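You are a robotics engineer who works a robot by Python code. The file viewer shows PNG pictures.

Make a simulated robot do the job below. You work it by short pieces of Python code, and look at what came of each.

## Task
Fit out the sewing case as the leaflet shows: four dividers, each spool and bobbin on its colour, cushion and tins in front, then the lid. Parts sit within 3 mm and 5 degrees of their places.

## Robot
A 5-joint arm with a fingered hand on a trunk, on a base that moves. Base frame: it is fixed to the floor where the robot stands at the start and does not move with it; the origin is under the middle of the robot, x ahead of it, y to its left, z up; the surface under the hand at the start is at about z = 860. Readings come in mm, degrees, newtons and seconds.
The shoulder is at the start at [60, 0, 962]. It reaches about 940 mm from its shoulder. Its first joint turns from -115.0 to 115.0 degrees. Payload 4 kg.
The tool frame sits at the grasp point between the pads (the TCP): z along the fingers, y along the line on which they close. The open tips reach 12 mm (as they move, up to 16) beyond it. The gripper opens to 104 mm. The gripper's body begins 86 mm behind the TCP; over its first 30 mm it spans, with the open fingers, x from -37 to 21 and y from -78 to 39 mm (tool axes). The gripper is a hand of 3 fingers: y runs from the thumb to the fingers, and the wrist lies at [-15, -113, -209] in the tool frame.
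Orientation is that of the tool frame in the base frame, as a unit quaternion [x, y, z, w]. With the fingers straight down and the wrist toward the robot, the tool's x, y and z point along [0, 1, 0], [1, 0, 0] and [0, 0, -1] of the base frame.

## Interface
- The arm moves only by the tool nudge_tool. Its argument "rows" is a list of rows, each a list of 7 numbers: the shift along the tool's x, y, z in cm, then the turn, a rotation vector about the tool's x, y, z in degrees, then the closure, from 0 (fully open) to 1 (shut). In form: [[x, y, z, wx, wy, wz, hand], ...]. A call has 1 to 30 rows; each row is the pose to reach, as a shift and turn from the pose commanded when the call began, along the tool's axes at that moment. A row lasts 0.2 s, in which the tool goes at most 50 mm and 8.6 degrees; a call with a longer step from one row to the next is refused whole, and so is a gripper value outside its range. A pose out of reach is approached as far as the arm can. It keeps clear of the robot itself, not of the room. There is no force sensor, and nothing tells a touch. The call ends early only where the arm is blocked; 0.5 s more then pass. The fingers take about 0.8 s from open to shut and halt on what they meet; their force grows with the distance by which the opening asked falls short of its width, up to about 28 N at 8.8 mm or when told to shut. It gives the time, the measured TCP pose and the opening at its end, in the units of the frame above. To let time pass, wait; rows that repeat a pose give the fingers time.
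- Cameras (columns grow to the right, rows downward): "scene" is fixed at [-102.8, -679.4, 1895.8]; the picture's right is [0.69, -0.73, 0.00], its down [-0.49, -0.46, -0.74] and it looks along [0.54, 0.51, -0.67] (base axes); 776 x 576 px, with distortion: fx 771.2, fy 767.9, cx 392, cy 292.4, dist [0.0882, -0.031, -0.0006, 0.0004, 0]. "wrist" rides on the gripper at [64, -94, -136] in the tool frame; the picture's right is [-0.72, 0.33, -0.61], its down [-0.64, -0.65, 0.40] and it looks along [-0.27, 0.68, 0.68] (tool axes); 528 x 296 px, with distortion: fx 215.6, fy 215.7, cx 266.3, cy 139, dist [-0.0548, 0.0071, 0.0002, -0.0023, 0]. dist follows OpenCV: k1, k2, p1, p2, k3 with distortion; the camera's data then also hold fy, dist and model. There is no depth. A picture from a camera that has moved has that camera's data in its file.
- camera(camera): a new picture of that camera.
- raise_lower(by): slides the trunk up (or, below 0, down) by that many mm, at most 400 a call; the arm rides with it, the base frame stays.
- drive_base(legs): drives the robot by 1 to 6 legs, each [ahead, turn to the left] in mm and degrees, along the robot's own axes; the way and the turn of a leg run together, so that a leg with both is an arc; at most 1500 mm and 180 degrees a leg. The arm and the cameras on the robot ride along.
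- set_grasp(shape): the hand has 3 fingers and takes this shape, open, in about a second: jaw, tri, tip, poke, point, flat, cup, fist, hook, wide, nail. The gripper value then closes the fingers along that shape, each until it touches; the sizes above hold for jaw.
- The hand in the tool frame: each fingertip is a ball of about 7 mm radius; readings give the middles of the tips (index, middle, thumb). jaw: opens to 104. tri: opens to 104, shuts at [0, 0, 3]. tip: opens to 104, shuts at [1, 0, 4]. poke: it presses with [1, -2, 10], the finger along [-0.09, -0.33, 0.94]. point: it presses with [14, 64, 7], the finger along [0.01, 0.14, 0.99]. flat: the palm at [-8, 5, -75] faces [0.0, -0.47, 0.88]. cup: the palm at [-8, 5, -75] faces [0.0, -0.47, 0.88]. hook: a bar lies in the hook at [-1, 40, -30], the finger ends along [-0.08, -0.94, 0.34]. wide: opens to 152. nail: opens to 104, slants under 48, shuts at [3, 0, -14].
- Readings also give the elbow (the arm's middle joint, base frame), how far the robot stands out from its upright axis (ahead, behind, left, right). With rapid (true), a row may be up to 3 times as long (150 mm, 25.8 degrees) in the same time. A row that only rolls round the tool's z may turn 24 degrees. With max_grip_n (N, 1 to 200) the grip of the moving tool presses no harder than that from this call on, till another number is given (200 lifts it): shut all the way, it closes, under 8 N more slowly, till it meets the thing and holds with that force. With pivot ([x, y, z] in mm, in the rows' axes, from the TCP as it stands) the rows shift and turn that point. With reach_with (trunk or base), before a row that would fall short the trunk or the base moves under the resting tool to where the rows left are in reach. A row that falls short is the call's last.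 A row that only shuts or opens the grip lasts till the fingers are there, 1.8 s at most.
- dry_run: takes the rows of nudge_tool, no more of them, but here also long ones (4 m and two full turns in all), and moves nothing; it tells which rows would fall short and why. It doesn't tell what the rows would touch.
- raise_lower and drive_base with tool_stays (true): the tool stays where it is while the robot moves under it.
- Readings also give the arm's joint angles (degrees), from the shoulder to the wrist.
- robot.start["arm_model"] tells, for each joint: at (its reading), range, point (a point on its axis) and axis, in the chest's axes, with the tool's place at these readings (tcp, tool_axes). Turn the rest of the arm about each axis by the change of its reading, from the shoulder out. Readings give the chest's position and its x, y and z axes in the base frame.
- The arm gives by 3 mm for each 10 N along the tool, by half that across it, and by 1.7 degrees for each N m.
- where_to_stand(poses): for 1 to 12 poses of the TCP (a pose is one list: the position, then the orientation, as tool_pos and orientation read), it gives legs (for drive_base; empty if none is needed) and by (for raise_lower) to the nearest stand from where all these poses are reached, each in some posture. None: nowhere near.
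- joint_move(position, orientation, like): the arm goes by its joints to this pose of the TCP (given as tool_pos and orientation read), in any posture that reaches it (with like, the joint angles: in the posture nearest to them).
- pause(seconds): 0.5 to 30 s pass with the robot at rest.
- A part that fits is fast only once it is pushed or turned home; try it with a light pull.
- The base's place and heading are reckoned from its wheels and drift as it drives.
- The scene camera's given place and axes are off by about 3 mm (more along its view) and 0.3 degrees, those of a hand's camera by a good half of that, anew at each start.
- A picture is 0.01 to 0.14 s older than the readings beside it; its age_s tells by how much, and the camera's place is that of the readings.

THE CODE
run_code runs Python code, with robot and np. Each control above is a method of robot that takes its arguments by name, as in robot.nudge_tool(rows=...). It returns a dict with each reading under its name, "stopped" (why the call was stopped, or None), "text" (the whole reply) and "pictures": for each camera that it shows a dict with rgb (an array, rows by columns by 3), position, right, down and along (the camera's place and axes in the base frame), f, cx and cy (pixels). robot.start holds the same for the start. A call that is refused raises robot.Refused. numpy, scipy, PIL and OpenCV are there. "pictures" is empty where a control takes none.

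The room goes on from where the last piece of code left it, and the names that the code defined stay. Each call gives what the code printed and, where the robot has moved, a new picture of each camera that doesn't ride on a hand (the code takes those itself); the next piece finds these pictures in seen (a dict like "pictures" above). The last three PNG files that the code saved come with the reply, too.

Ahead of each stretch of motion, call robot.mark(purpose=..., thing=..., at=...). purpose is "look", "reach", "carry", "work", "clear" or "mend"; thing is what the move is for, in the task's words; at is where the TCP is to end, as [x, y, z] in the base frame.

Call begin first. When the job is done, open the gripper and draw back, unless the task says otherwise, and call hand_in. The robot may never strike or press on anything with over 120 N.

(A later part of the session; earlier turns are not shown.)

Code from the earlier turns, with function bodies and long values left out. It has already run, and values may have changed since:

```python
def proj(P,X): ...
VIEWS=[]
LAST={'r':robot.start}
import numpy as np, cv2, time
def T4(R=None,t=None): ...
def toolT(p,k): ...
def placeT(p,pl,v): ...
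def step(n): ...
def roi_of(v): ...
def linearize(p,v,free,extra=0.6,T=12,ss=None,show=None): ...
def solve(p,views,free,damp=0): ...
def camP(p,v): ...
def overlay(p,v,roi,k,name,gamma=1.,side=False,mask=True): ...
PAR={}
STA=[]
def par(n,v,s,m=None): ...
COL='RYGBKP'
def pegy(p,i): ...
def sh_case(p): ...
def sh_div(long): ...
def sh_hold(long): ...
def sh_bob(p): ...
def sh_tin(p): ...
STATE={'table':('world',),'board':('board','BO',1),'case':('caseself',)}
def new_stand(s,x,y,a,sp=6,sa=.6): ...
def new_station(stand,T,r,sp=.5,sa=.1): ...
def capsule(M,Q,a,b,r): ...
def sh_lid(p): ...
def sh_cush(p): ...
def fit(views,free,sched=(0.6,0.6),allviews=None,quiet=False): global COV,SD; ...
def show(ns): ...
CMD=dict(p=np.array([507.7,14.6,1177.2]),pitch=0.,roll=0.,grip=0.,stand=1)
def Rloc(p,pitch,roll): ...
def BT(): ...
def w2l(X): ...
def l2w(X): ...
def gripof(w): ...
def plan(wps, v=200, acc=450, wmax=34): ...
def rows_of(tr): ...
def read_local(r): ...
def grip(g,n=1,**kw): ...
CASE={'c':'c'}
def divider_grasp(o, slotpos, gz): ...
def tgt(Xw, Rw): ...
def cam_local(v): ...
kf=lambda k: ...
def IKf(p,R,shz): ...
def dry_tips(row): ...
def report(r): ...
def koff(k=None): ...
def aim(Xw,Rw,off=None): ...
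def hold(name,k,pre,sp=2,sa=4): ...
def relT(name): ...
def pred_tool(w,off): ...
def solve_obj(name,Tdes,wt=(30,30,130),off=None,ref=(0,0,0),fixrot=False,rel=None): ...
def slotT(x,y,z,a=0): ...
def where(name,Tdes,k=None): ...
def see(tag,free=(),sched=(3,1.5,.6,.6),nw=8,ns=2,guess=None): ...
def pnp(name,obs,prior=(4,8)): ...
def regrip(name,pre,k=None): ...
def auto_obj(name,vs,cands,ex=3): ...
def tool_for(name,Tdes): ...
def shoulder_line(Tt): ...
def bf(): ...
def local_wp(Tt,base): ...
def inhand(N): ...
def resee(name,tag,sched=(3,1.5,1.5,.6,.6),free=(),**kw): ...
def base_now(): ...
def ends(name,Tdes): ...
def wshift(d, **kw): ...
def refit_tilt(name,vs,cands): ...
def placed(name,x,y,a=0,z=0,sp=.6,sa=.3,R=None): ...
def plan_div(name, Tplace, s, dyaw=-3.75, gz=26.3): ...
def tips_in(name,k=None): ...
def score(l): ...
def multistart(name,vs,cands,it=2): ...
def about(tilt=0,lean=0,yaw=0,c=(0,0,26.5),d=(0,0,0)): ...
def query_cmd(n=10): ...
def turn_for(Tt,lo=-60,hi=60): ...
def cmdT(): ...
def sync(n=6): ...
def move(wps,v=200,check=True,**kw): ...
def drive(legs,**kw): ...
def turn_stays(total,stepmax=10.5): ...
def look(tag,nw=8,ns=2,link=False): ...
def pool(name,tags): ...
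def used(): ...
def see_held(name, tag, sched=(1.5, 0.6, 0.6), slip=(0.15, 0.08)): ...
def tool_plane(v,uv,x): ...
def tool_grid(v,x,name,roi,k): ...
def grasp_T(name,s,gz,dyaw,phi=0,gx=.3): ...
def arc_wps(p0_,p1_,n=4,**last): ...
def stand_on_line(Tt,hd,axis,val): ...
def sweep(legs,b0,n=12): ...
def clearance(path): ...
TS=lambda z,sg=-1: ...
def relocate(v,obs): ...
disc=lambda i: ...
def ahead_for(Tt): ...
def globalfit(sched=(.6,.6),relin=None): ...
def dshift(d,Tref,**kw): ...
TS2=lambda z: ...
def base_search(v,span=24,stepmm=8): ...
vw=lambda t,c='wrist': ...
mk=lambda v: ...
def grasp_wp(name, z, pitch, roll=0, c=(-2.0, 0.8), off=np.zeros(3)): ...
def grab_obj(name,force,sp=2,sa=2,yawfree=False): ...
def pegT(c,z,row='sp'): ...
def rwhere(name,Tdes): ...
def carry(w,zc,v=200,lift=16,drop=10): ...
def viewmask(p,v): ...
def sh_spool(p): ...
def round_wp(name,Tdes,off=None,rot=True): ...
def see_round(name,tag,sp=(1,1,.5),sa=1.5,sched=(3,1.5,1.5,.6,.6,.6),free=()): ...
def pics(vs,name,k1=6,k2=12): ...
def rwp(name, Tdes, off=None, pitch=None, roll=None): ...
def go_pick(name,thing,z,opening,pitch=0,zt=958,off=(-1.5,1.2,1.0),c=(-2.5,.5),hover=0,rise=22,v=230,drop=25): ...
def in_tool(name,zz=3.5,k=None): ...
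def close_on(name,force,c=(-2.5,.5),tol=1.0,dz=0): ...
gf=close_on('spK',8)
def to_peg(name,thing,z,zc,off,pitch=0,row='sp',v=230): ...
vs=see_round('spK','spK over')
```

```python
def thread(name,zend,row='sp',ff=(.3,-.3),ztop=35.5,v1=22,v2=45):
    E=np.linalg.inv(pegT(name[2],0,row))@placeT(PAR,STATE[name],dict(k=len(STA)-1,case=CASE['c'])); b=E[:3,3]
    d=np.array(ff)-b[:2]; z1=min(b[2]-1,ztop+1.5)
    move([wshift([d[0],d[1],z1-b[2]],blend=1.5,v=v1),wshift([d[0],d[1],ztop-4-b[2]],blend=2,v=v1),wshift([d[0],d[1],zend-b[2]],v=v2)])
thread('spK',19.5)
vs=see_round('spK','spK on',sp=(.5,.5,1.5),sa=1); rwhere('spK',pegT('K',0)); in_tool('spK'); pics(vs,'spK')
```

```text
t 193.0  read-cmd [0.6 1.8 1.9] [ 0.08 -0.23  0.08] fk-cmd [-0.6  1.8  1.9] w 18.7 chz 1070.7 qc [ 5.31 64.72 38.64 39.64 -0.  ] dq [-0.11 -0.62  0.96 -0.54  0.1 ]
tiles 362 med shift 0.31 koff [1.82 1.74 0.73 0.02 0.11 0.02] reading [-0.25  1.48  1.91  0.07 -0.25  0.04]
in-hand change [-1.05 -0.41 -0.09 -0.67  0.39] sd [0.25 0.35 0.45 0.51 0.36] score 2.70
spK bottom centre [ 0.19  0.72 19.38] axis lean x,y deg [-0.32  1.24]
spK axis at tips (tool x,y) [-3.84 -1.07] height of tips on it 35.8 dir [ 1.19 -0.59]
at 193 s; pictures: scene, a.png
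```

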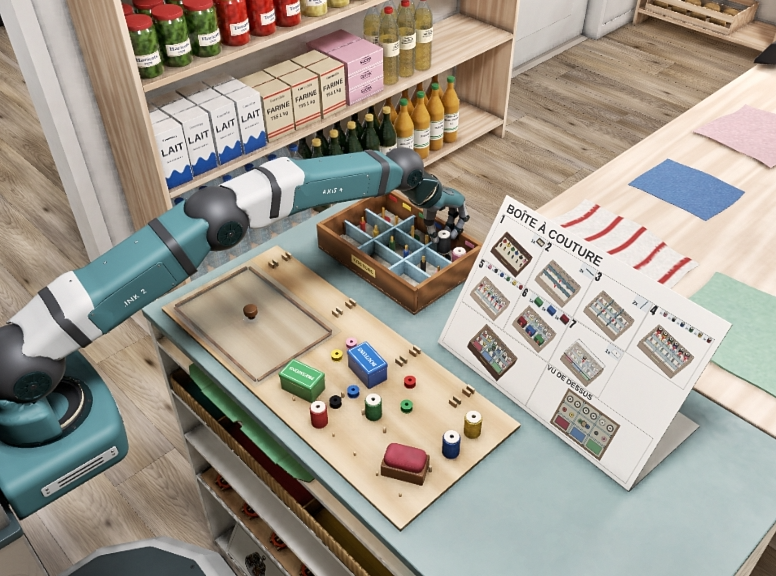

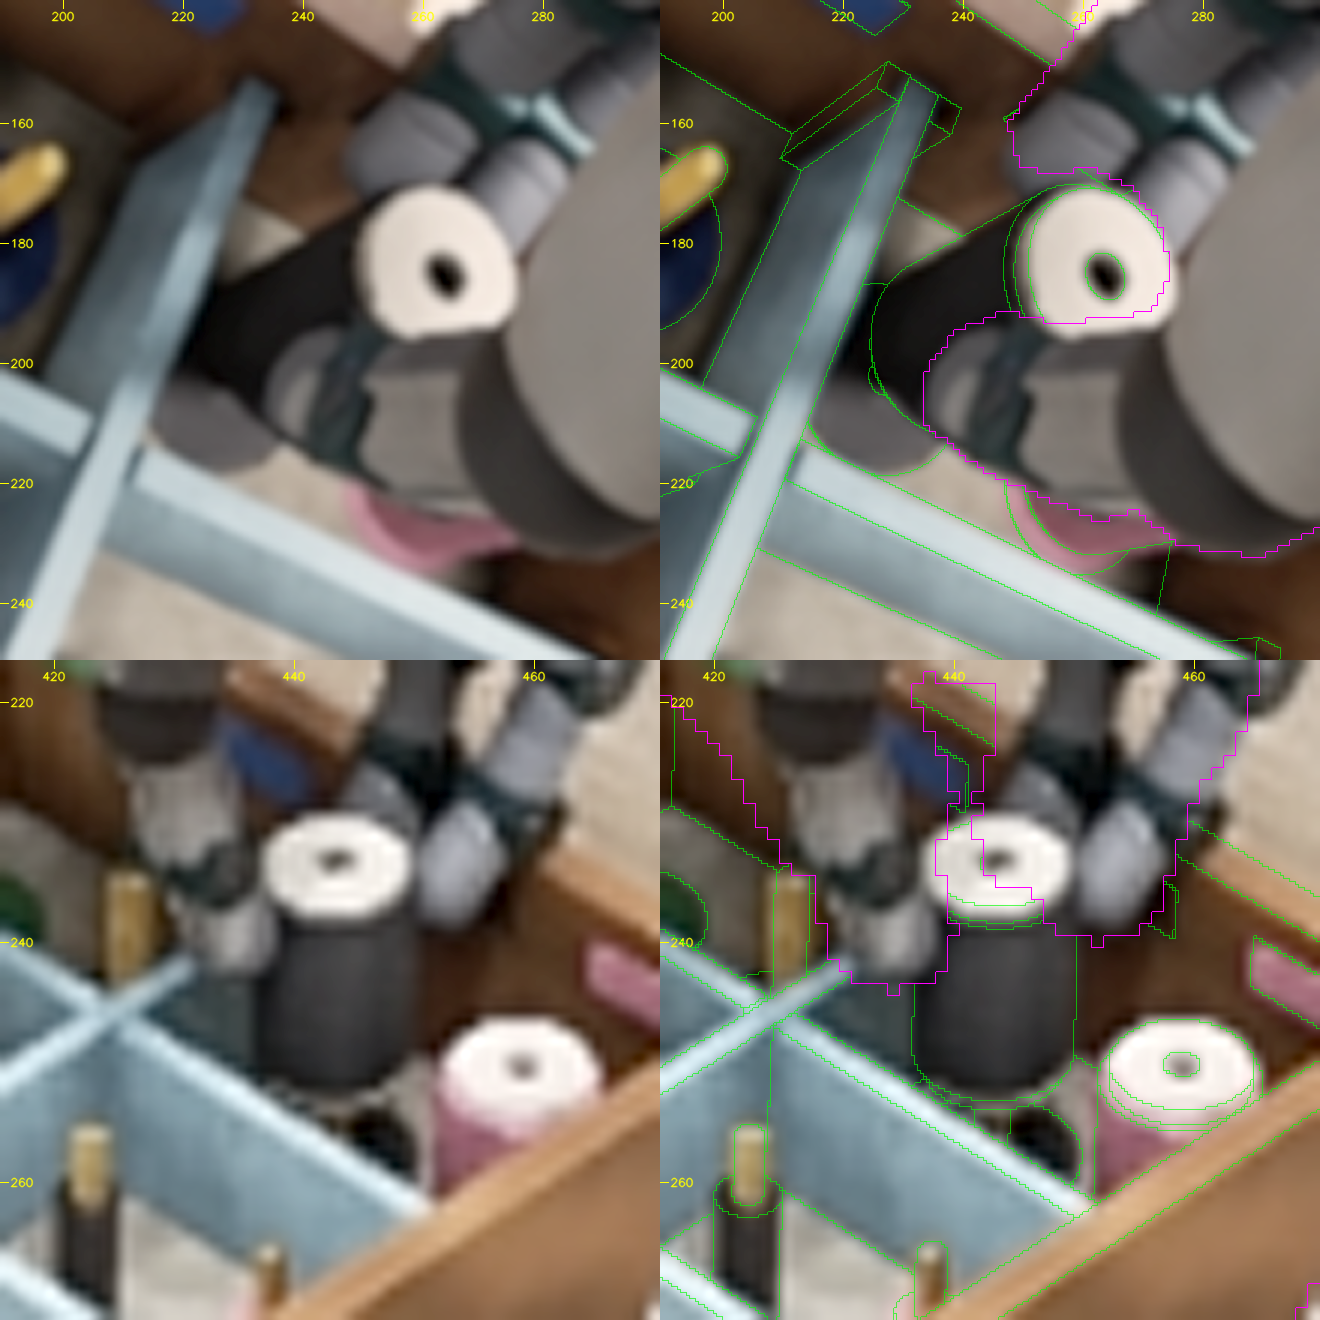

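```python
def let_go(name,thing,w,row='sp',z=0):
    robot.mark(purpose='clear',thing=thing,at=[float(a) for a in l2w(CMD['p']+[0,0,30]).round(0)])
    r=grip(gripof(w),n=2)
    gf=placed(name,PAR['px' if row=='sp' else 'bx'],pegy(PAR,COL.index(name[2])),z=z,sp=1,sa=1)
    vs=see(name+' home',gf,(3,1.5,.6,.6)); show(sorted(gf)); print('score %.2f'%score(vs[0]['lin'])); return vs
vs=let_go('spK','black spool',27); pics(vs,'spK')
```

```text
t 194.4  read-cmd [0.4 3.  2.5] [ 0.   -0.29  0.01] fk-cmd [-0.6  1.8  2. ] w 24.1 chz 1069.5 qc [ 5.31 64.66 38.55 39.78 -0.  ] dq [-0.11 -0.76  1.25 -0.78  0.2 ]
[[5.5, 18.0, 4.4], [-11.2, 19.8, 4.2], [-0.8, -23.1, 2.5]]
tiles 359 med shift 0.30 koff [ 0.99  1.45  1.23  0.03  0.08 -0.05] reading [-0.56  1.93  2.42  0.08 -0.3  -0.04]
pspK_0 -0.36(0.39), pspK_1 0.06(0.39), pspK_2 0.17(0.23), pspK_3 -0.51(0.53), pspK_4 -0.06(0.54), pspK_5 0.07(0.98)
score 2.77
at 194 s; pictures: scene, a.png
```

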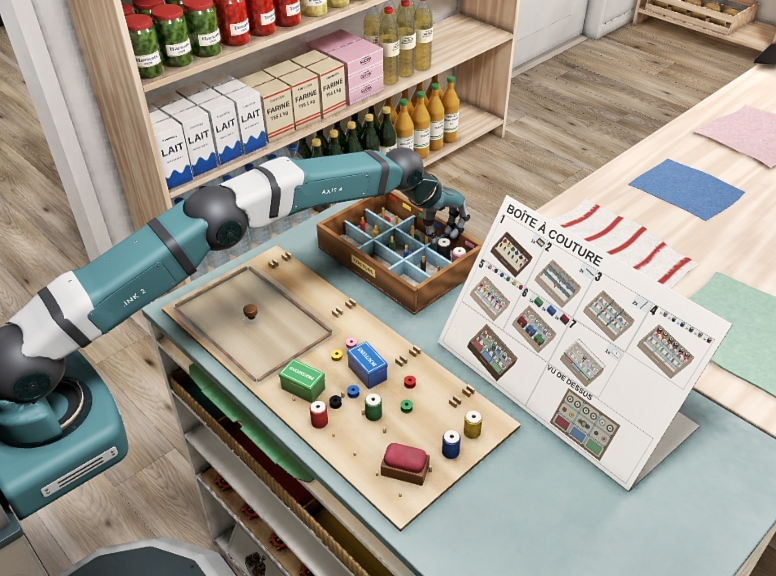

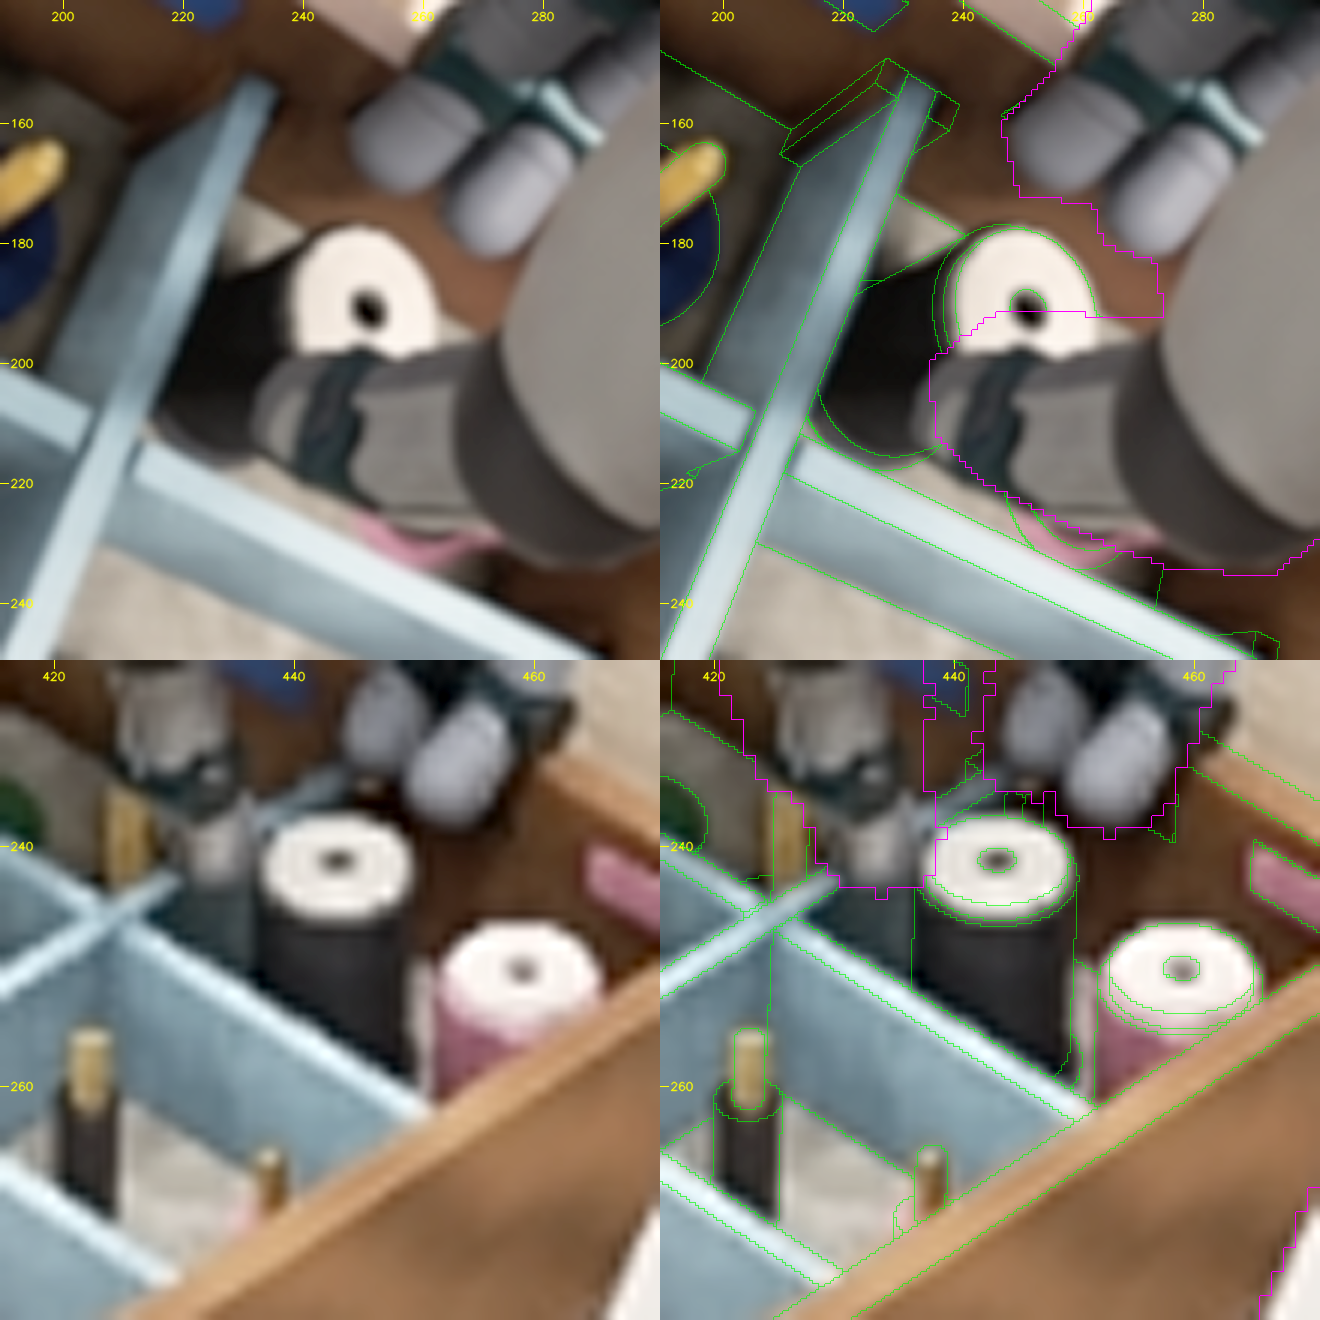

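```python
Q=camP(PAR,vs[1])
def rayz(Q,uv,z):
    x=(uv[0]-Q['cx'])/Q['f']; y=(uv[1]-Q['cy'])/Q['fy']; u=cv2.undistortPoints(np.array([[uv]],float),np.array([[Q['f'],0,Q['cx']],[0,Q['fy'],Q['cy']],[0,0,1]]),np.array(Q['dist'],float))[0,0]
    d=np.array(Q['right'])*u[0]+np.array(Q['down'])*u[1]+np.array(Q['along']); o=np.array(Q['position']); return o+d*(z-o[2])/d[2]
BL=rayz(Q,(438,343),PAR['zt']); BR=rayz(Q,(629,489),PAR['zt']); TL=np.array([829,-75,1126.]); print(BL.round(0),BR.round(0),proj(Q,TL))
e1=(BR-BL)/np.linalg.norm(BR-BL); e2=TL-BL; e2-=e1*(e2@e1); L1_,L2_=np.linalg.norm(BR-BL),np.linalg.norm(e2); e2/=L2_
def dleaf(X):
    d=X-BL; a=np.clip(d@e1,0,L1_); b=np.clip(d@e2,0,L2_); return np.linalg.norm(d-a[...,None]*e1-b[...,None]*e2,axis=-1)
def handpts(g):
    w=104*(1-g)/2; P_=[]
    for x in(-11,6):
        P_+=[[x,w+7,3,7],[x,w+22,-17,9],[x,w*.7+36,-45,10],[x,45,-75,14]]
    P_+=[[0,-w-8,2,7],[0,-w-17,-22,10],[0,-w*.5-40,-55,14],[-8,10,-100,30],[-8,-20,-100,32],[-8,-50,-110,35],[64,-94,-136,25],[-12,-85,-160,42],[-15,-113,-209,50]]
    return np.array(P_,float)
def leafclear(tr):
    m=1e9
    for s in tr:
        T=BT()@T4(Rloc(s[:3],s[3],s[4]),s[:3]); H=handpts(s[5]); m=min(m,(dleaf(H[:,:3]@T[:3,:3].T+T[:3,3])-H[:,3]).min())
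    return m
def pick_wps(name,z,opening,pitch=0,zt=958,off=(-2.5,1.2,1.0),c=(-2.2,.3),hover=0,rise=22,drop=25,via=None):
    w=grasp_wp(name,z+hover,pitch,c=c,off=np.array(off)); g=gripof(opening)
    p0=CMD['p'].copy(); up=np.r_[p0[:2],max(zt,p0[2]+rise)]; ov=np.r_[w['p'][:2],zt]
    mid=up+(ov-up)*.6 if via is None else w2l([via[0],via[1],zt])
    return [dict(p=p0+[0,0,rise*.6],v=90,blend=5),dict(p=up,blend=14),dict(p=mid,grip=g,pitch=pitch,blend=150),dict(p=ov,blend=drop),dict(v=90,**w)]
for via in (None,(640,10),(620,20),(600,10)):
    print(via,leafclear(plan(pick_wps('spB',37.5,41,via=via),230)))
s0=vw('start','scene')['P']['f32'] if any(v['tag']=='start' and v['cam']=='scene' for v in VIEWS) else None
a=cv2.cvtColor(s0[250:490,520:730].astype(np.float32),cv2.COLOR_RGB2GRAY); b=cv2.cvtColor(vs[1]['P']['f32'][250:490,520:730].astype(np.float32),cv2.COLOR_RGB2GRAY)
print('leaflet shift px',cv2.phaseCorrelate(a,b))
```

```text
[680. -61. 862.] [ 642. -478.  862.] [506.04645489 194.50296805]
None -5.842374908402281
(640, 10) 48.85928646549709
(620, 20) 62.439857592325
(600, 10) 64.62537790404022
leaflet shift px ((-0.0014443547364919596, -0.004533983853320933), 1.0003097402644745)
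at 194 s; pictures: none, as the robot has not moved
```

```python
def go_pick(name,thing,z,opening,v=230,**kw):
    for via in (None,(640,25),(625,15),(600,15)):
        W_=pick_wps(name,z,opening,via=via,**kw); cl=leafclear(plan(W_,v))
        if cl>45: break
    else: raise Exception('leaflet')
    print('via',via,'leaflet clearance %.0f'%cl)
    robot.mark(purpose='reach',thing=thing,at=[float(a) for a in l2w(W_[-1]['p']).round(0)]); move(W_,v=v); return W_[-1]
def carry_wps(w,zc,via=None,lift=16,drop=10):
    up=np.r_[CMD['p'][:2],zc]; ov=np.r_[w['p'][:2],zc]; kw={k:w[k] for k in('pitch','roll') if k in w}
    return [dict(p=CMD['p']+[0,0,lift],v=70),dict(p=up,blend=25)]+([] if via is None else [dict(p=w2l([via[0],via[1],zc]),blend=150)])+[dict(p=ov,blend=drop+8,**kw),dict(v=70,**w)]
def to_peg(name,thing,z,zc,off,pitch=0,row='sp',v=230):
    Td=pegT(name[2],z,row); w,e=rwp(name,Td,off=np.r_[off,0,0,0],pitch=pitch)
    for via in (None,(640,25),(625,15),(600,15)):
        W_=carry_wps(w,zc,via); cl=leafclear(plan(W_,v))
        if cl>45: break
    else: raise Exception('leaflet')
    print('via',via,'leaflet clearance %.0f'%cl,'lean',e)
    robot.mark(purpose='carry',thing=thing,at=[float(a) for a in l2w(w['p']).round(0)]); move(W_,v=v); return w
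w=go_pick('spB','blue spool',37.5,41)
vs=see('spB at',{'spBx','spBy'}); in_tool('spB'); show(['spBx','spBy']); pics(vs,'spB')
```

```text
via (640, 25) leaflet clearance 58
t 198.5  read-cmd [-0.4  0.1  1. ] [ 0.2   0.09 -0.12] fk-cmd [-0.9  2.5  0.5] w 37.8 chz 1069.9 qc [43.89 34.02 98.6  10.38  0.  ] dq [-0.09 -0.32  0.4   0.12  0.2 ]
tiles 127 med shift 0.47 koff [-2.6   1.78  0.96  0.12  0.1  -0.17] reading [-1.07  1.44  0.6   0.21  0.02 -0.06]
spB axis at tips (tool x,y) [-2.62  0.69] height of tips on it 37.5 dir [ 0.02 -0.16]
spBx 501.65(0.09), spBy -237.77(0.09)
at 198 s; pictures: scene, a.png
```

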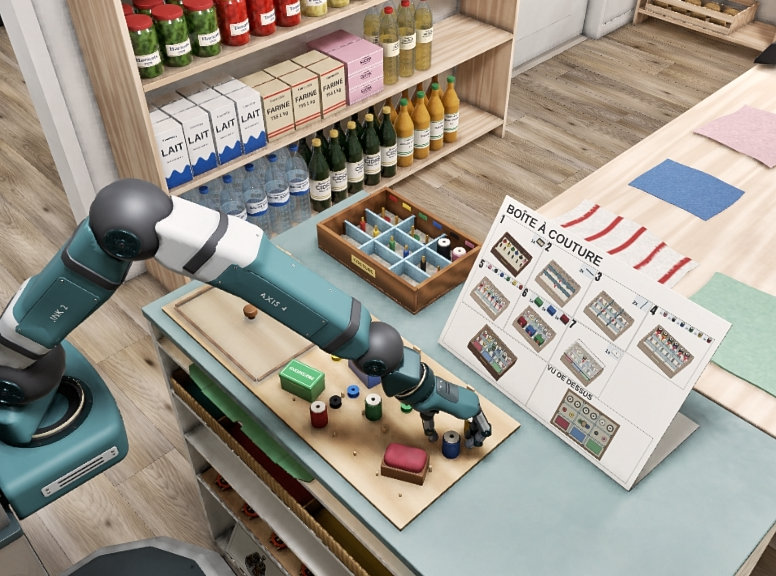

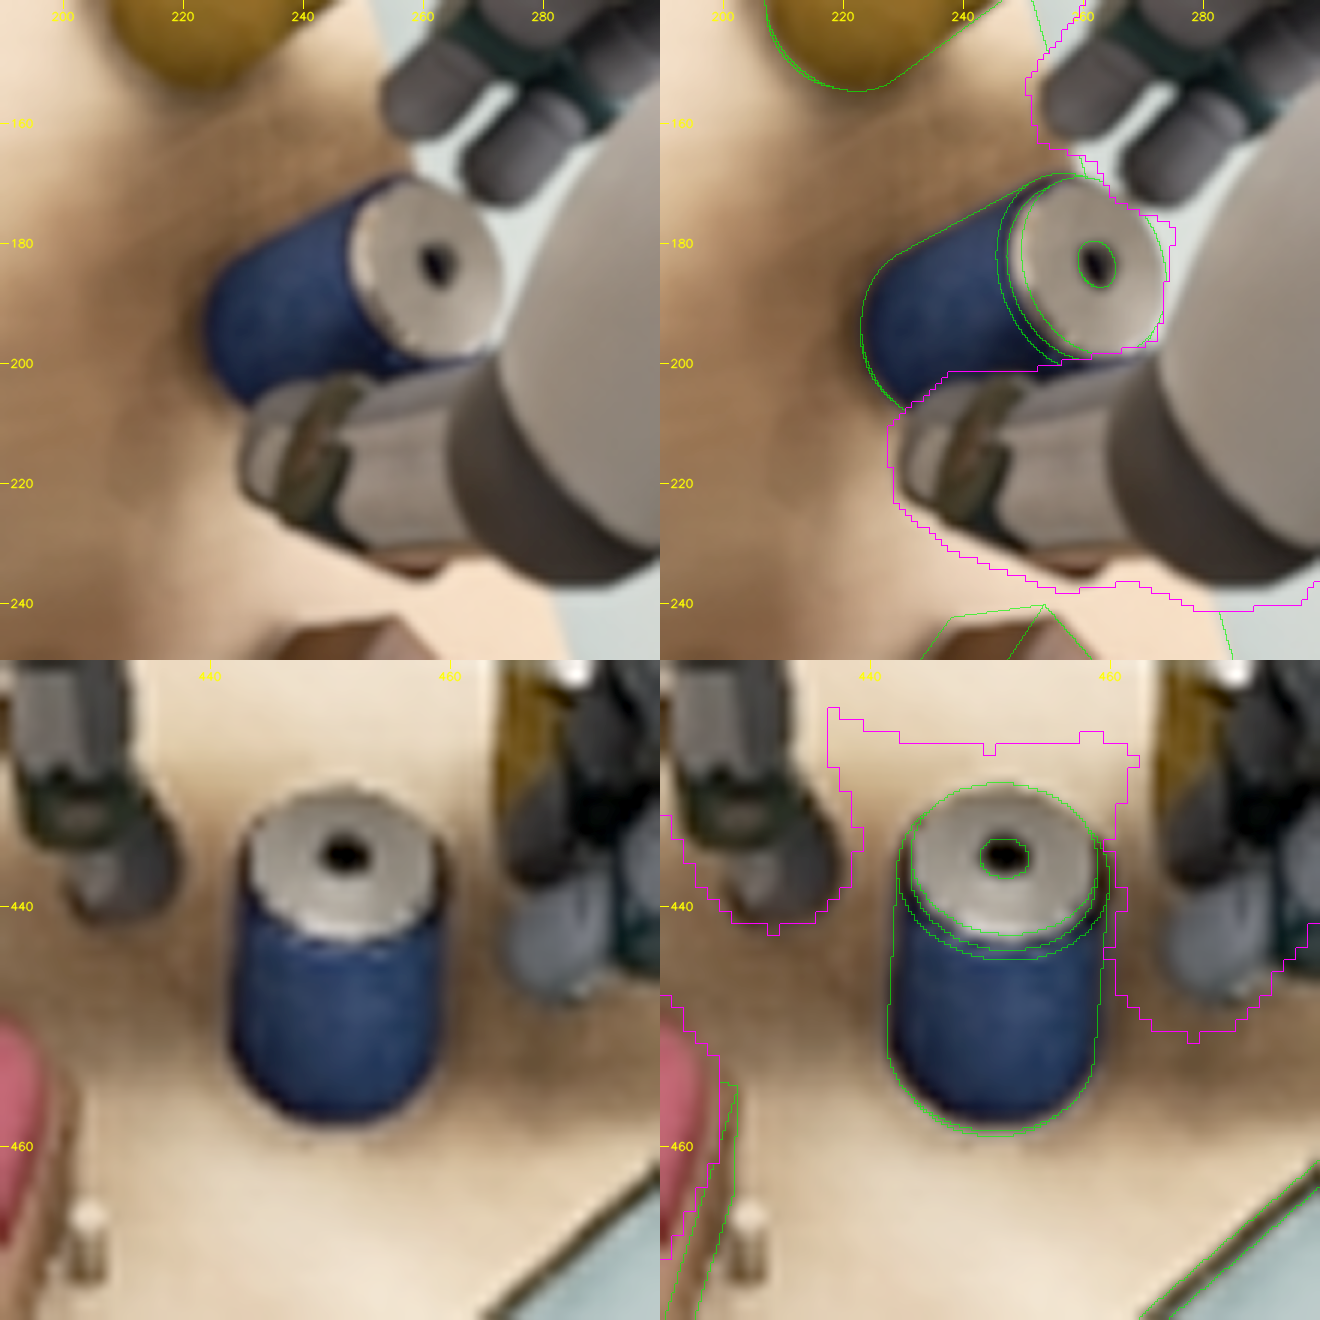

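```python
gf=close_on('spB',8,c=(-2.2,.3))
vs=see('spB grip',gf); c_,h_=in_tool('spB')
assert 17<LAST['r']['width']<24 and abs(c_[0]+2.5)<2.5
w=to_peg('spB','blue spool',38.5,978,(1.6,-.3,.5))
vs=see_round('spB','spB over'); rwhere('spB',pegT('B',0)); in_tool('spB'); pics(vs,'spB')
```

```text
spB axis at tips (tool x,y) [-2.62  0.69] height of tips on it 37.5 dir [ 0.02 -0.16]
t 199.7  read-cmd [-0.5  0.2  1.1] [ 0.21  0.1  -0.12] fk-cmd [-0.5  2.1  1.8] w 19.9 chz 1069.9 qc [43.89 34.02 98.6  10.38  0.  ] dq [-0.09 -0.42  0.4   0.02  0.1 ]
[[6.1, 17.1, 4.1], [-11.5, 17.9, 3.8], [0.2, -19.8, 2.7]]
tiles 127 med shift 0.52 koff [-3.01  2.01  1.12  0.06  0.08 -0.18] reading [-0.92  1.25  1.27  0.12 -0.03 -0.02]
spB axis at tips (tool x,y) [-2.7   1.03] height of tips on it 37.1 dir [-0.65 -0.02]
via (640, 25) leaflet clearance 83 lean [-0.06 -0.65]
t 203.7  read-cmd [-0.6  0.8  0.3] [ 0.01 -0.17  0.09] fk-cmd [0.2 1.8 0.9] w 21.3 chz 1069.9 qc [ 1.83 61.61 41.07 40.32 -0.  ] dq [-0.13 -0.21  0.33 -0.32  0.  ]
tiles 338 med shift 0.30 koff [ 2.72  1.68 -1.05 -0.04  0.13  0.12] reading [ 0.11  1.3   0.65  0.02 -0.16  0.18]
in-hand change [-0.54 -0.4   0.58 -0.51  0.04] sd [0.34 0.43 0.38 0.5  0.46] score 2.78
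spB bottom centre [ 1.01  1.25 37.52] axis lean x,y deg [-0.27 -0.22]
spB axis at tips (tool x,y) [-3.13  0.75] height of tips on it 36.6 dir [-0.28 -0.38]
at 204 s; pictures: scene, a.png
```

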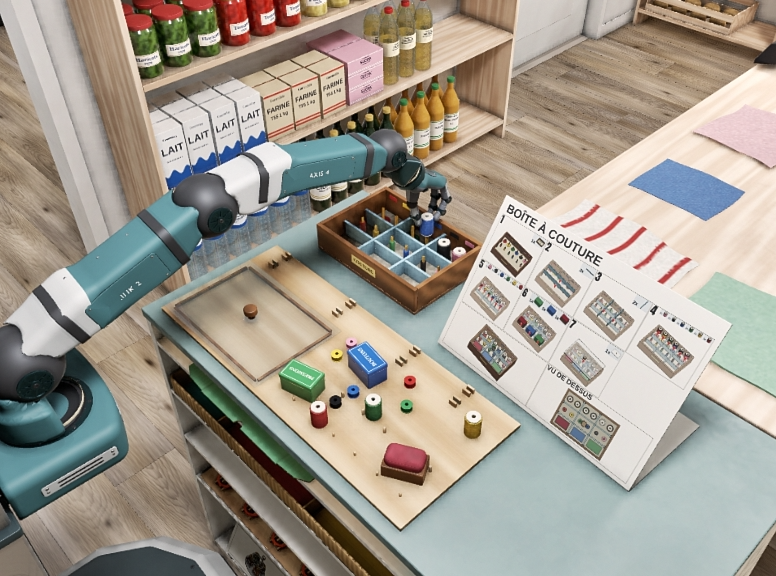

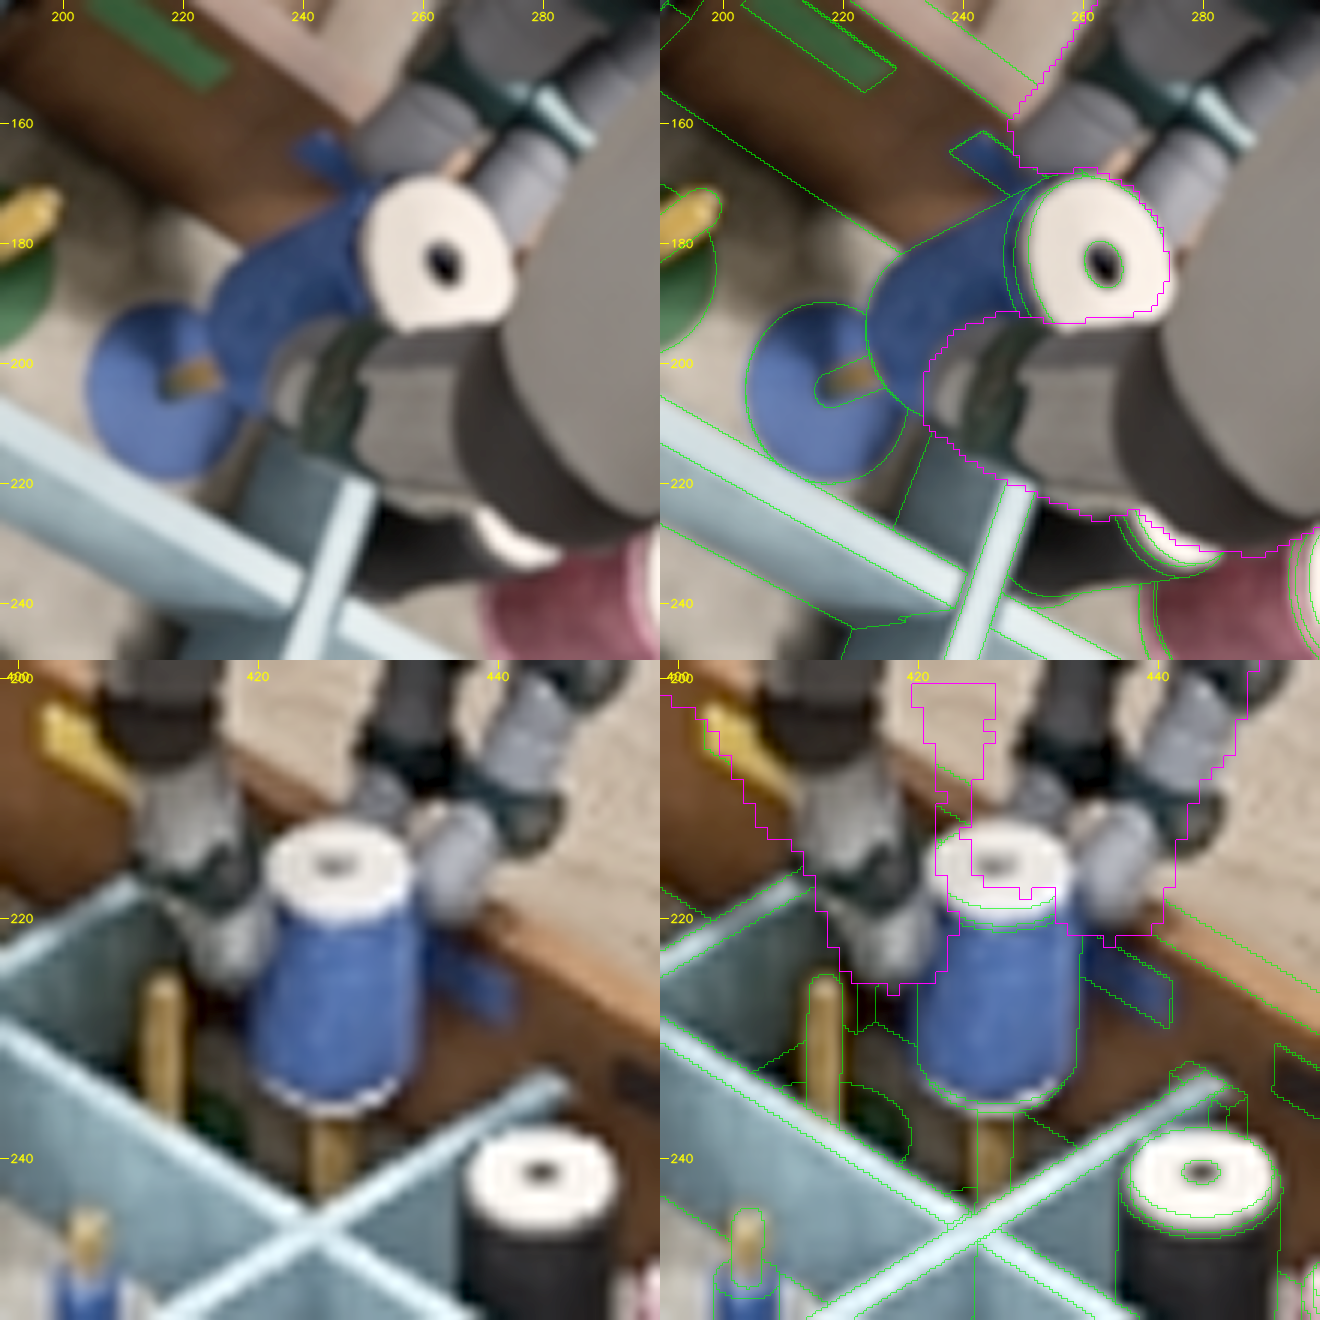

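```python
thread('spB',19.5,ff=(0,-.4),v1=18)
vs=see_round('spB','spB on',sp=(.5,.5,1.5),sa=1); E=rwhere('spB',pegT('B',0)); in_tool('spB')
if abs(E[2,3]-19.5)<2.5 and np.hypot(*E[:2,3])<2 and score(vs[0]['lin'])<3.2: vs=let_go('spB','blue spool',27.5)
pics(vs,'spB')
```

```text
t 205.0  read-cmd [-1.8  0.1  1.5] [ 0.01 -0.34  0.29] fk-cmd [-1.2  0.7  1.3] w 21.7 chz 1070.0 qc [ 1.95 62.14 43.   37.86 -0.  ] dq [-0.05 -0.74  1.3  -0.86 -0.2 ]
tiles 355 med shift 0.37 koff [ 1.56  0.29 -0.18 -0.15  0.02  0.16] reading [-1.7   0.25  1.81 -0.13 -0.3   0.25]
in-hand change [ 0.15  0.12  0.29  0.26 -0.59] sd [0.38 0.38 0.49 0.53 0.51] score 2.84
spB bottom centre [-1.12 -1.63 20.67] axis lean x,y deg [-0.61 -0.71]
spB axis at tips (tool x,y) [-3.33  0.64] height of tips on it 36.3 dir [-0.9  -0.57]
t 205.9  read-cmd [-2.8 -0.8  0.3] [ 0.01 -0.17  0.3 ] fk-cmd [-2.   0.8  0.2] w 27.0 chz 1069.9 qc [ 1.95 62.14 43.   37.87 -0.  ] dq [-0.05 -0.74  1.4  -0.77 -0.2 ]
[[6.3, 20.3, 4.2], [-11.1, 20.0, 3.8], [-0.4, -21.4, 3.7]]
tiles 351 med shift 0.50 koff [ 0.64 -0.   -0.12 -0.17  0.04  0.15] reading [-2.47  0.    0.89 -0.13 -0.14  0.25]
pspB_0 1.17(0.45), pspB_1 -0.14(0.43), pspB_2 0.20(0.21), pspB_3 -0.27(0.60), pspB_4 -0.30(0.59), pspB_5 0.06(0.99)
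score 3.04
at 206 s; pictures: scene, a.png
```

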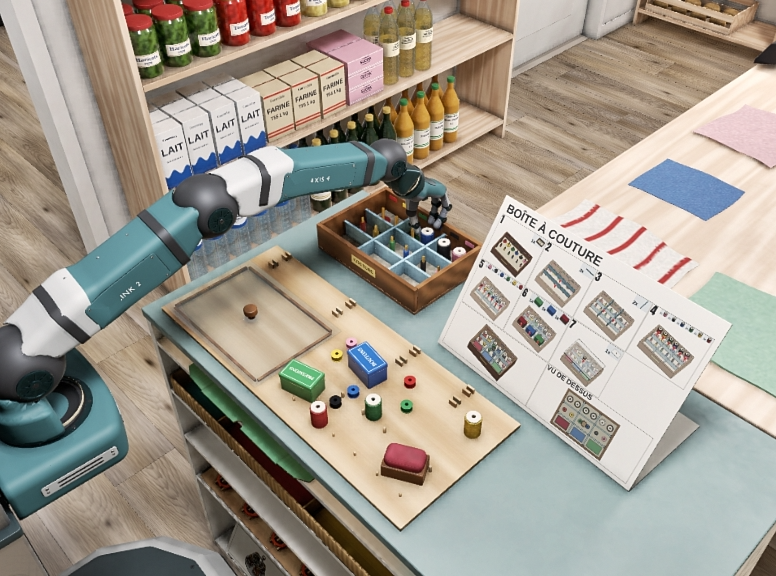

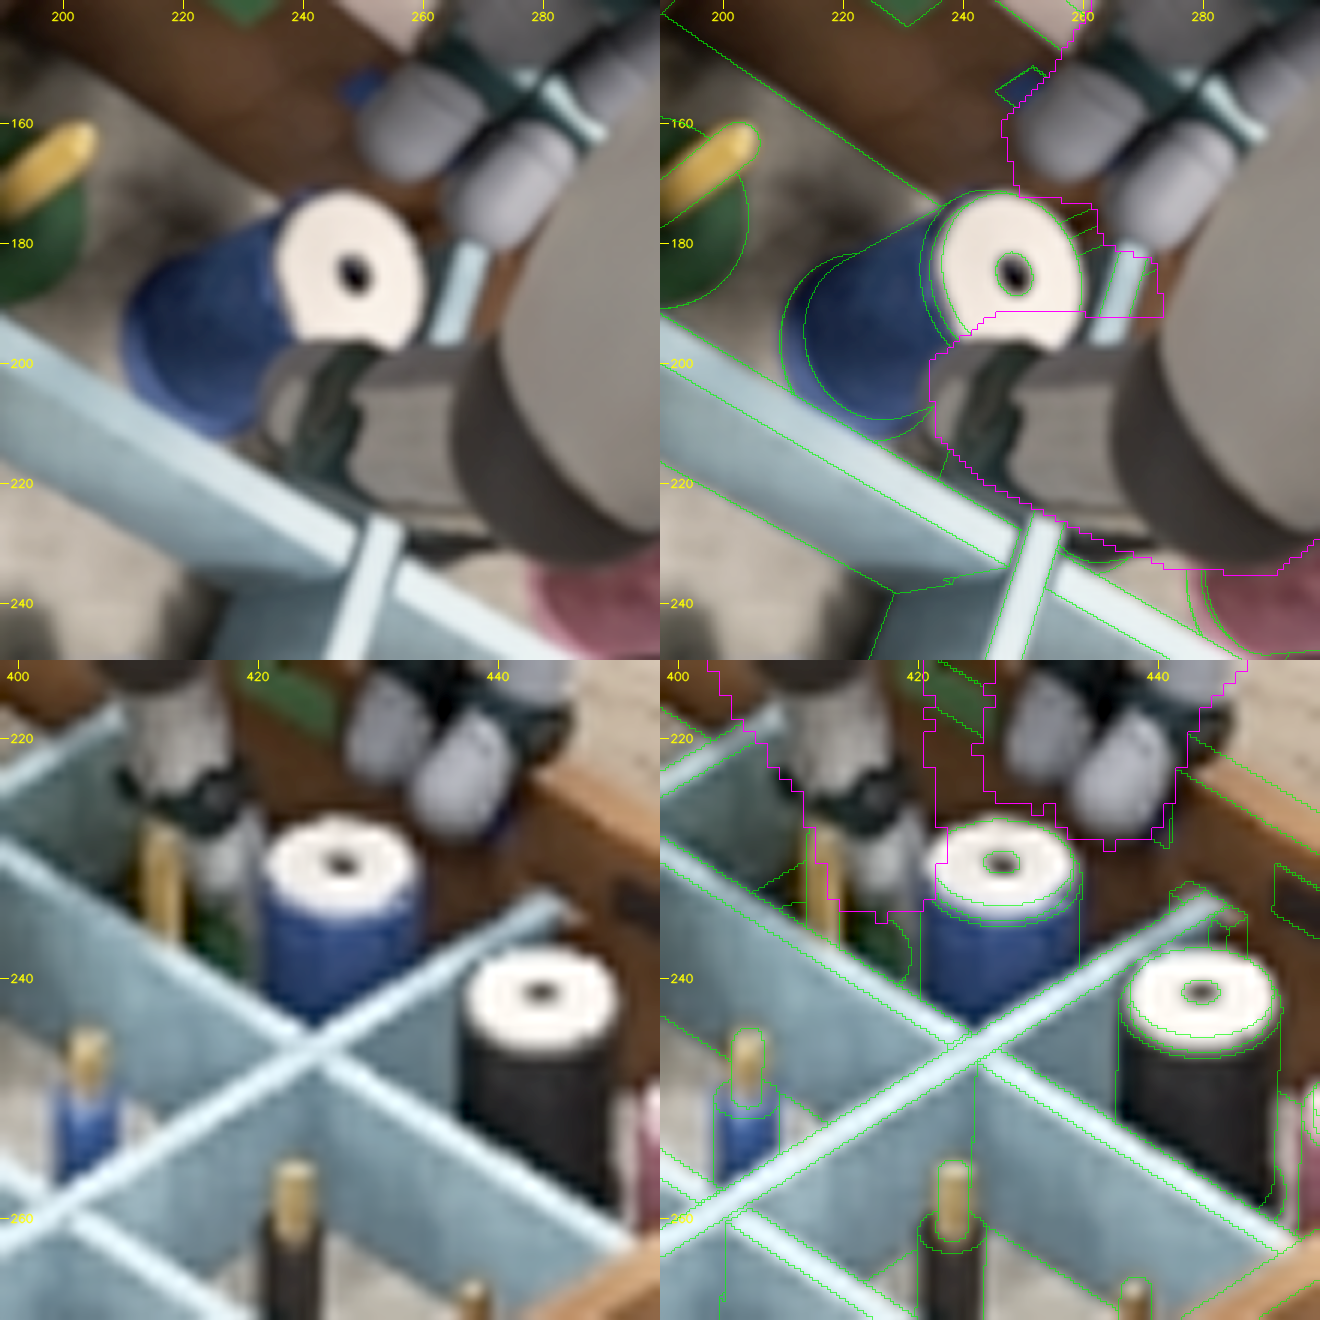

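```python
def thread(name,zend,row='sp',mean=(1.4,.6),ztop=35.5,v1=22,v2=45,gain=.5):
    E=np.linalg.inv(pegT(name[2],0,row))@placeT(PAR,STATE[name],dict(k=len(STA)-1,case=CASE['c'])); b=E[:3,3]
    d=-b[:2]+gain*(koff()[:2]-mean); z1=min(b[2]-1,ztop+1.5); print('correction',d.round(2))
    move([wshift([d[0],d[1],z1-b[2]],blend=1.5,v=v1),wshift([d[0],d[1],ztop-4-b[2]],blend=2,v=v1),wshift([d[0],d[1],zend-b[2]],v=v2)])
w=go_pick('spG','green spool',37.5,41,off=(-2.8,1.4,1.1))
vs=see('spG at',{'spGx','spGy'}); c_,h_=in_tool('spG'); show(['spGx','spGy']); print(score(vs[0]['lin'])); pics(vs,'spG')
```

```text
via None leaflet clearance 62
t 209.9  read-cmd [-1.1 -0.1  1.6] [-0.06  0.1  -0.04] fk-cmd [-0.   0.   2.8] w 40.3 chz 1069.9 qc [ 35.79  18.77 124.45  -0.22   0.  ] dq [ 0.01 -0.37 -0.05  0.42  0.  ]
tiles 233 med shift 0.47 koff [-1.8   0.42  2.33 -0.1   0.05 -0.15] reading [-0.6  -0.32  2.36 -0.02  0.    0.04]
spG axis at tips (tool x,y) [-1.88 -1.12] height of tips on it 38.7 dir [-0.11  0.02]
spGx 472.40(0.06), spGy -95.14(0.10)
3.058362517449639
at 210 s; pictures: scene, a.png
```

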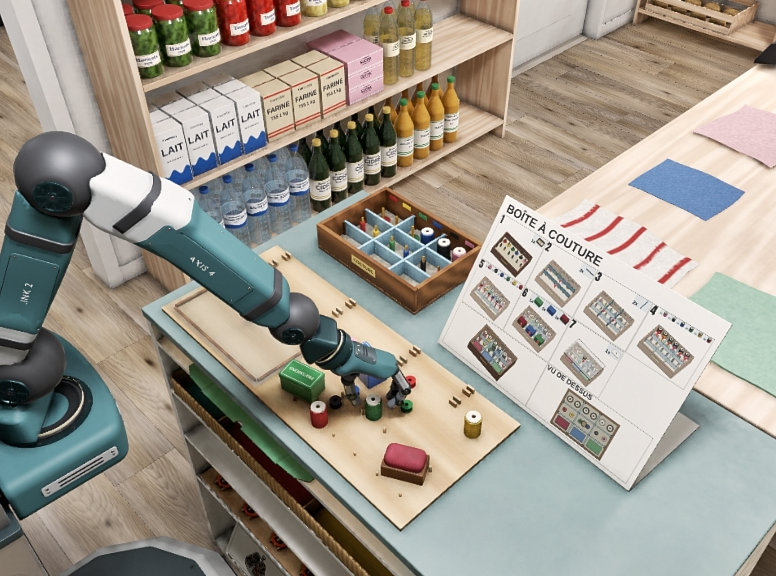

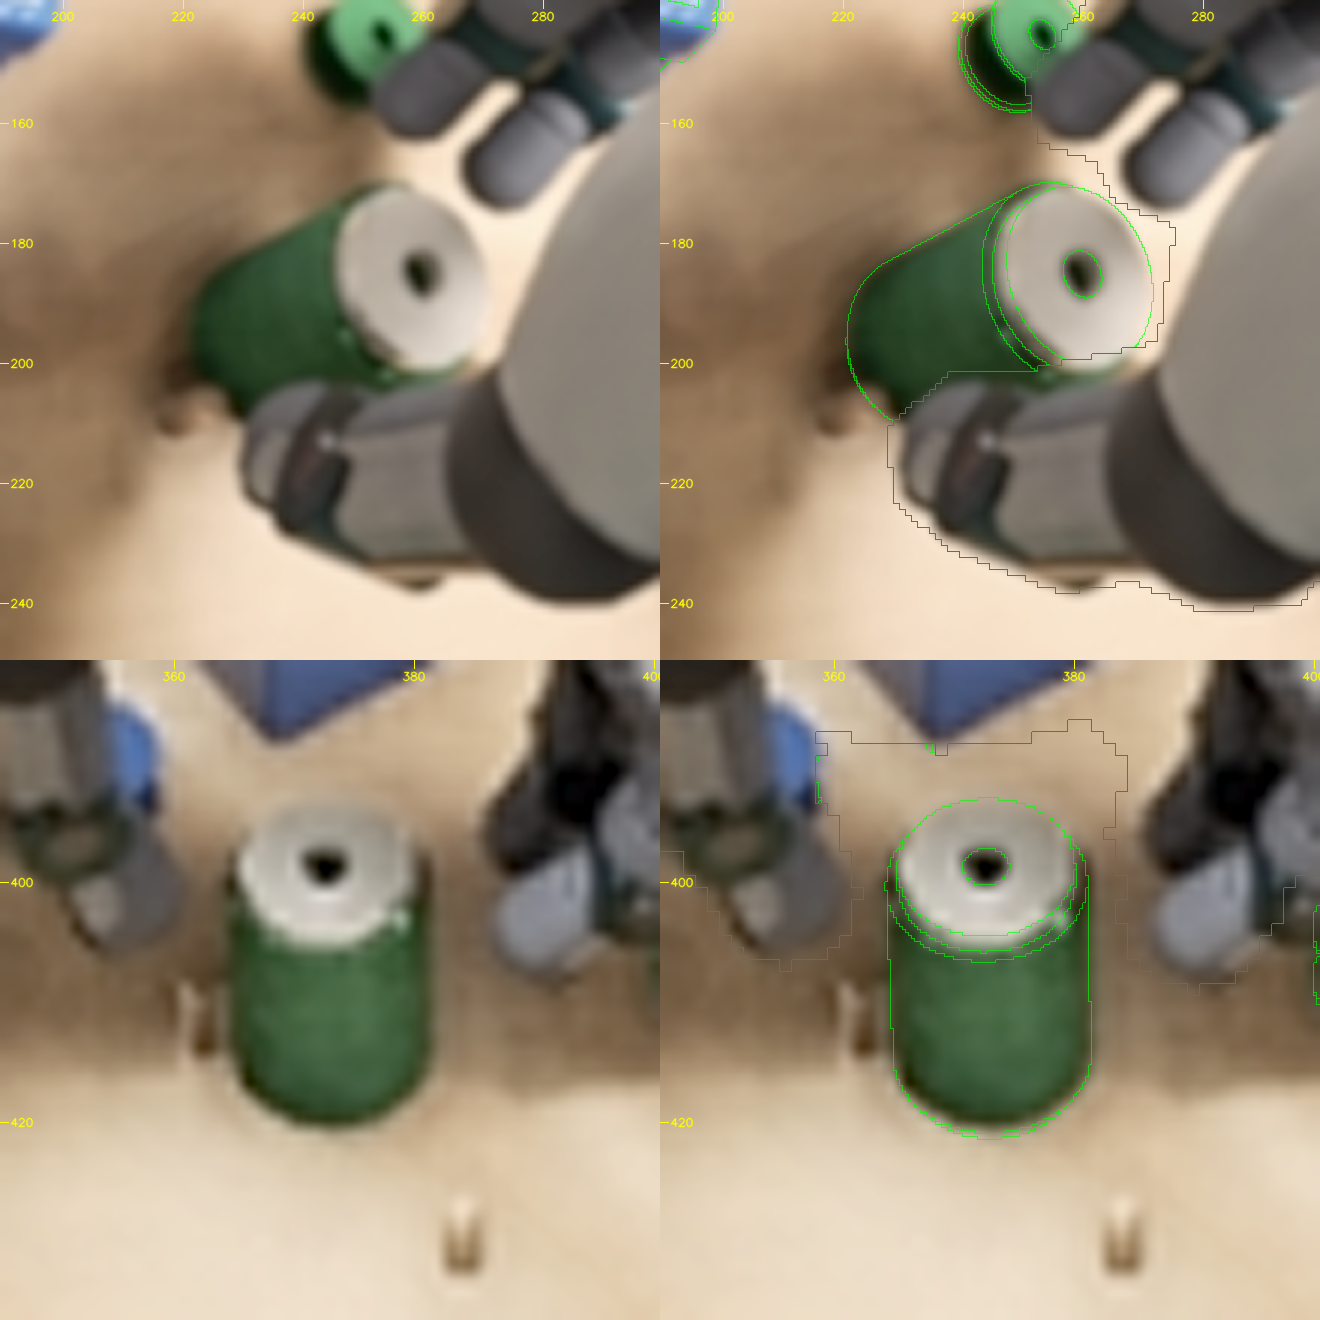

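```python
gf=close_on('spG',8,c=(-2.2,.3),dz=.8)
vs=see('spG grip',gf); c_,h_=in_tool('spG')
assert 17<LAST['r']['width']<24 and abs(c_[0]+2.5)<2.5
w=to_peg('spG','green spool',39,978,(1.8,.2,0))
vs=see_round('spG','spG over'); rwhere('spG',pegT('G',0)); in_tool('spG'); pics(vs,'spG')
```

```text
spG axis at tips (tool x,y) [-1.88 -1.12] height of tips on it 38.7 dir [-0.11  0.02]
t 211.4  read-cmd [-1.   0.3  1.8] [ 0.    0.   -0.03] fk-cmd [-0.4 -0.1  1.4] w 19.2 chz 1069.9 qc [ 35.76  18.7  124.75  -0.45   0.  ] dq [ 0.04 -0.2  -0.05  0.35  0.  ]
[[5.3, 15.2, 4.0], [-10.0, 17.3, 3.6], [0.0, -19.2, 2.7]]
tiles 243 med shift 0.38 koff [-1.66  0.49  1.29 -0.12  0.07 -0.14] reading [-0.89 -0.52  1.53 -0.01  0.07 -0.07]
spG axis at tips (tool x,y) [-2.09 -0.06] height of tips on it 36.8 dir [-1.09  0.23]
via None leaflet clearance 95 lean [ 0.21 -1.09]
t 215.3  read-cmd [-0.6  0.3 -0.1] [-0.    0.   -0.05] fk-cmd [-0.8 -0.6 -0.3] w 18.4 chz 1069.9 qc [-1.15 61.56 41.06 40.38  0.  ] dq [ 0.05 -0.16  0.34 -0.08  0.  ]
tiles 314 med shift 0.32 koff [ 2.36 -0.3  -0.63 -0.07  0.08  0.05] reading [-1.   -0.67  0.25 -0.01 -0.01 -0.01]
in-hand change [-0.51 -0.96  0.63 -0.86 -0.44] sd [0.28 0.34 0.37 0.4  0.39] score 2.77
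spG bottom centre [ 0.72 -1.64 38.98] axis lean x,y deg [-0.6  -0.65]
spG axis at tips (tool x,y) [-2.93 -0.38] height of tips on it 36.2 dir [-0.73 -0.67]
at 215 s; pictures: scene, a.png
```

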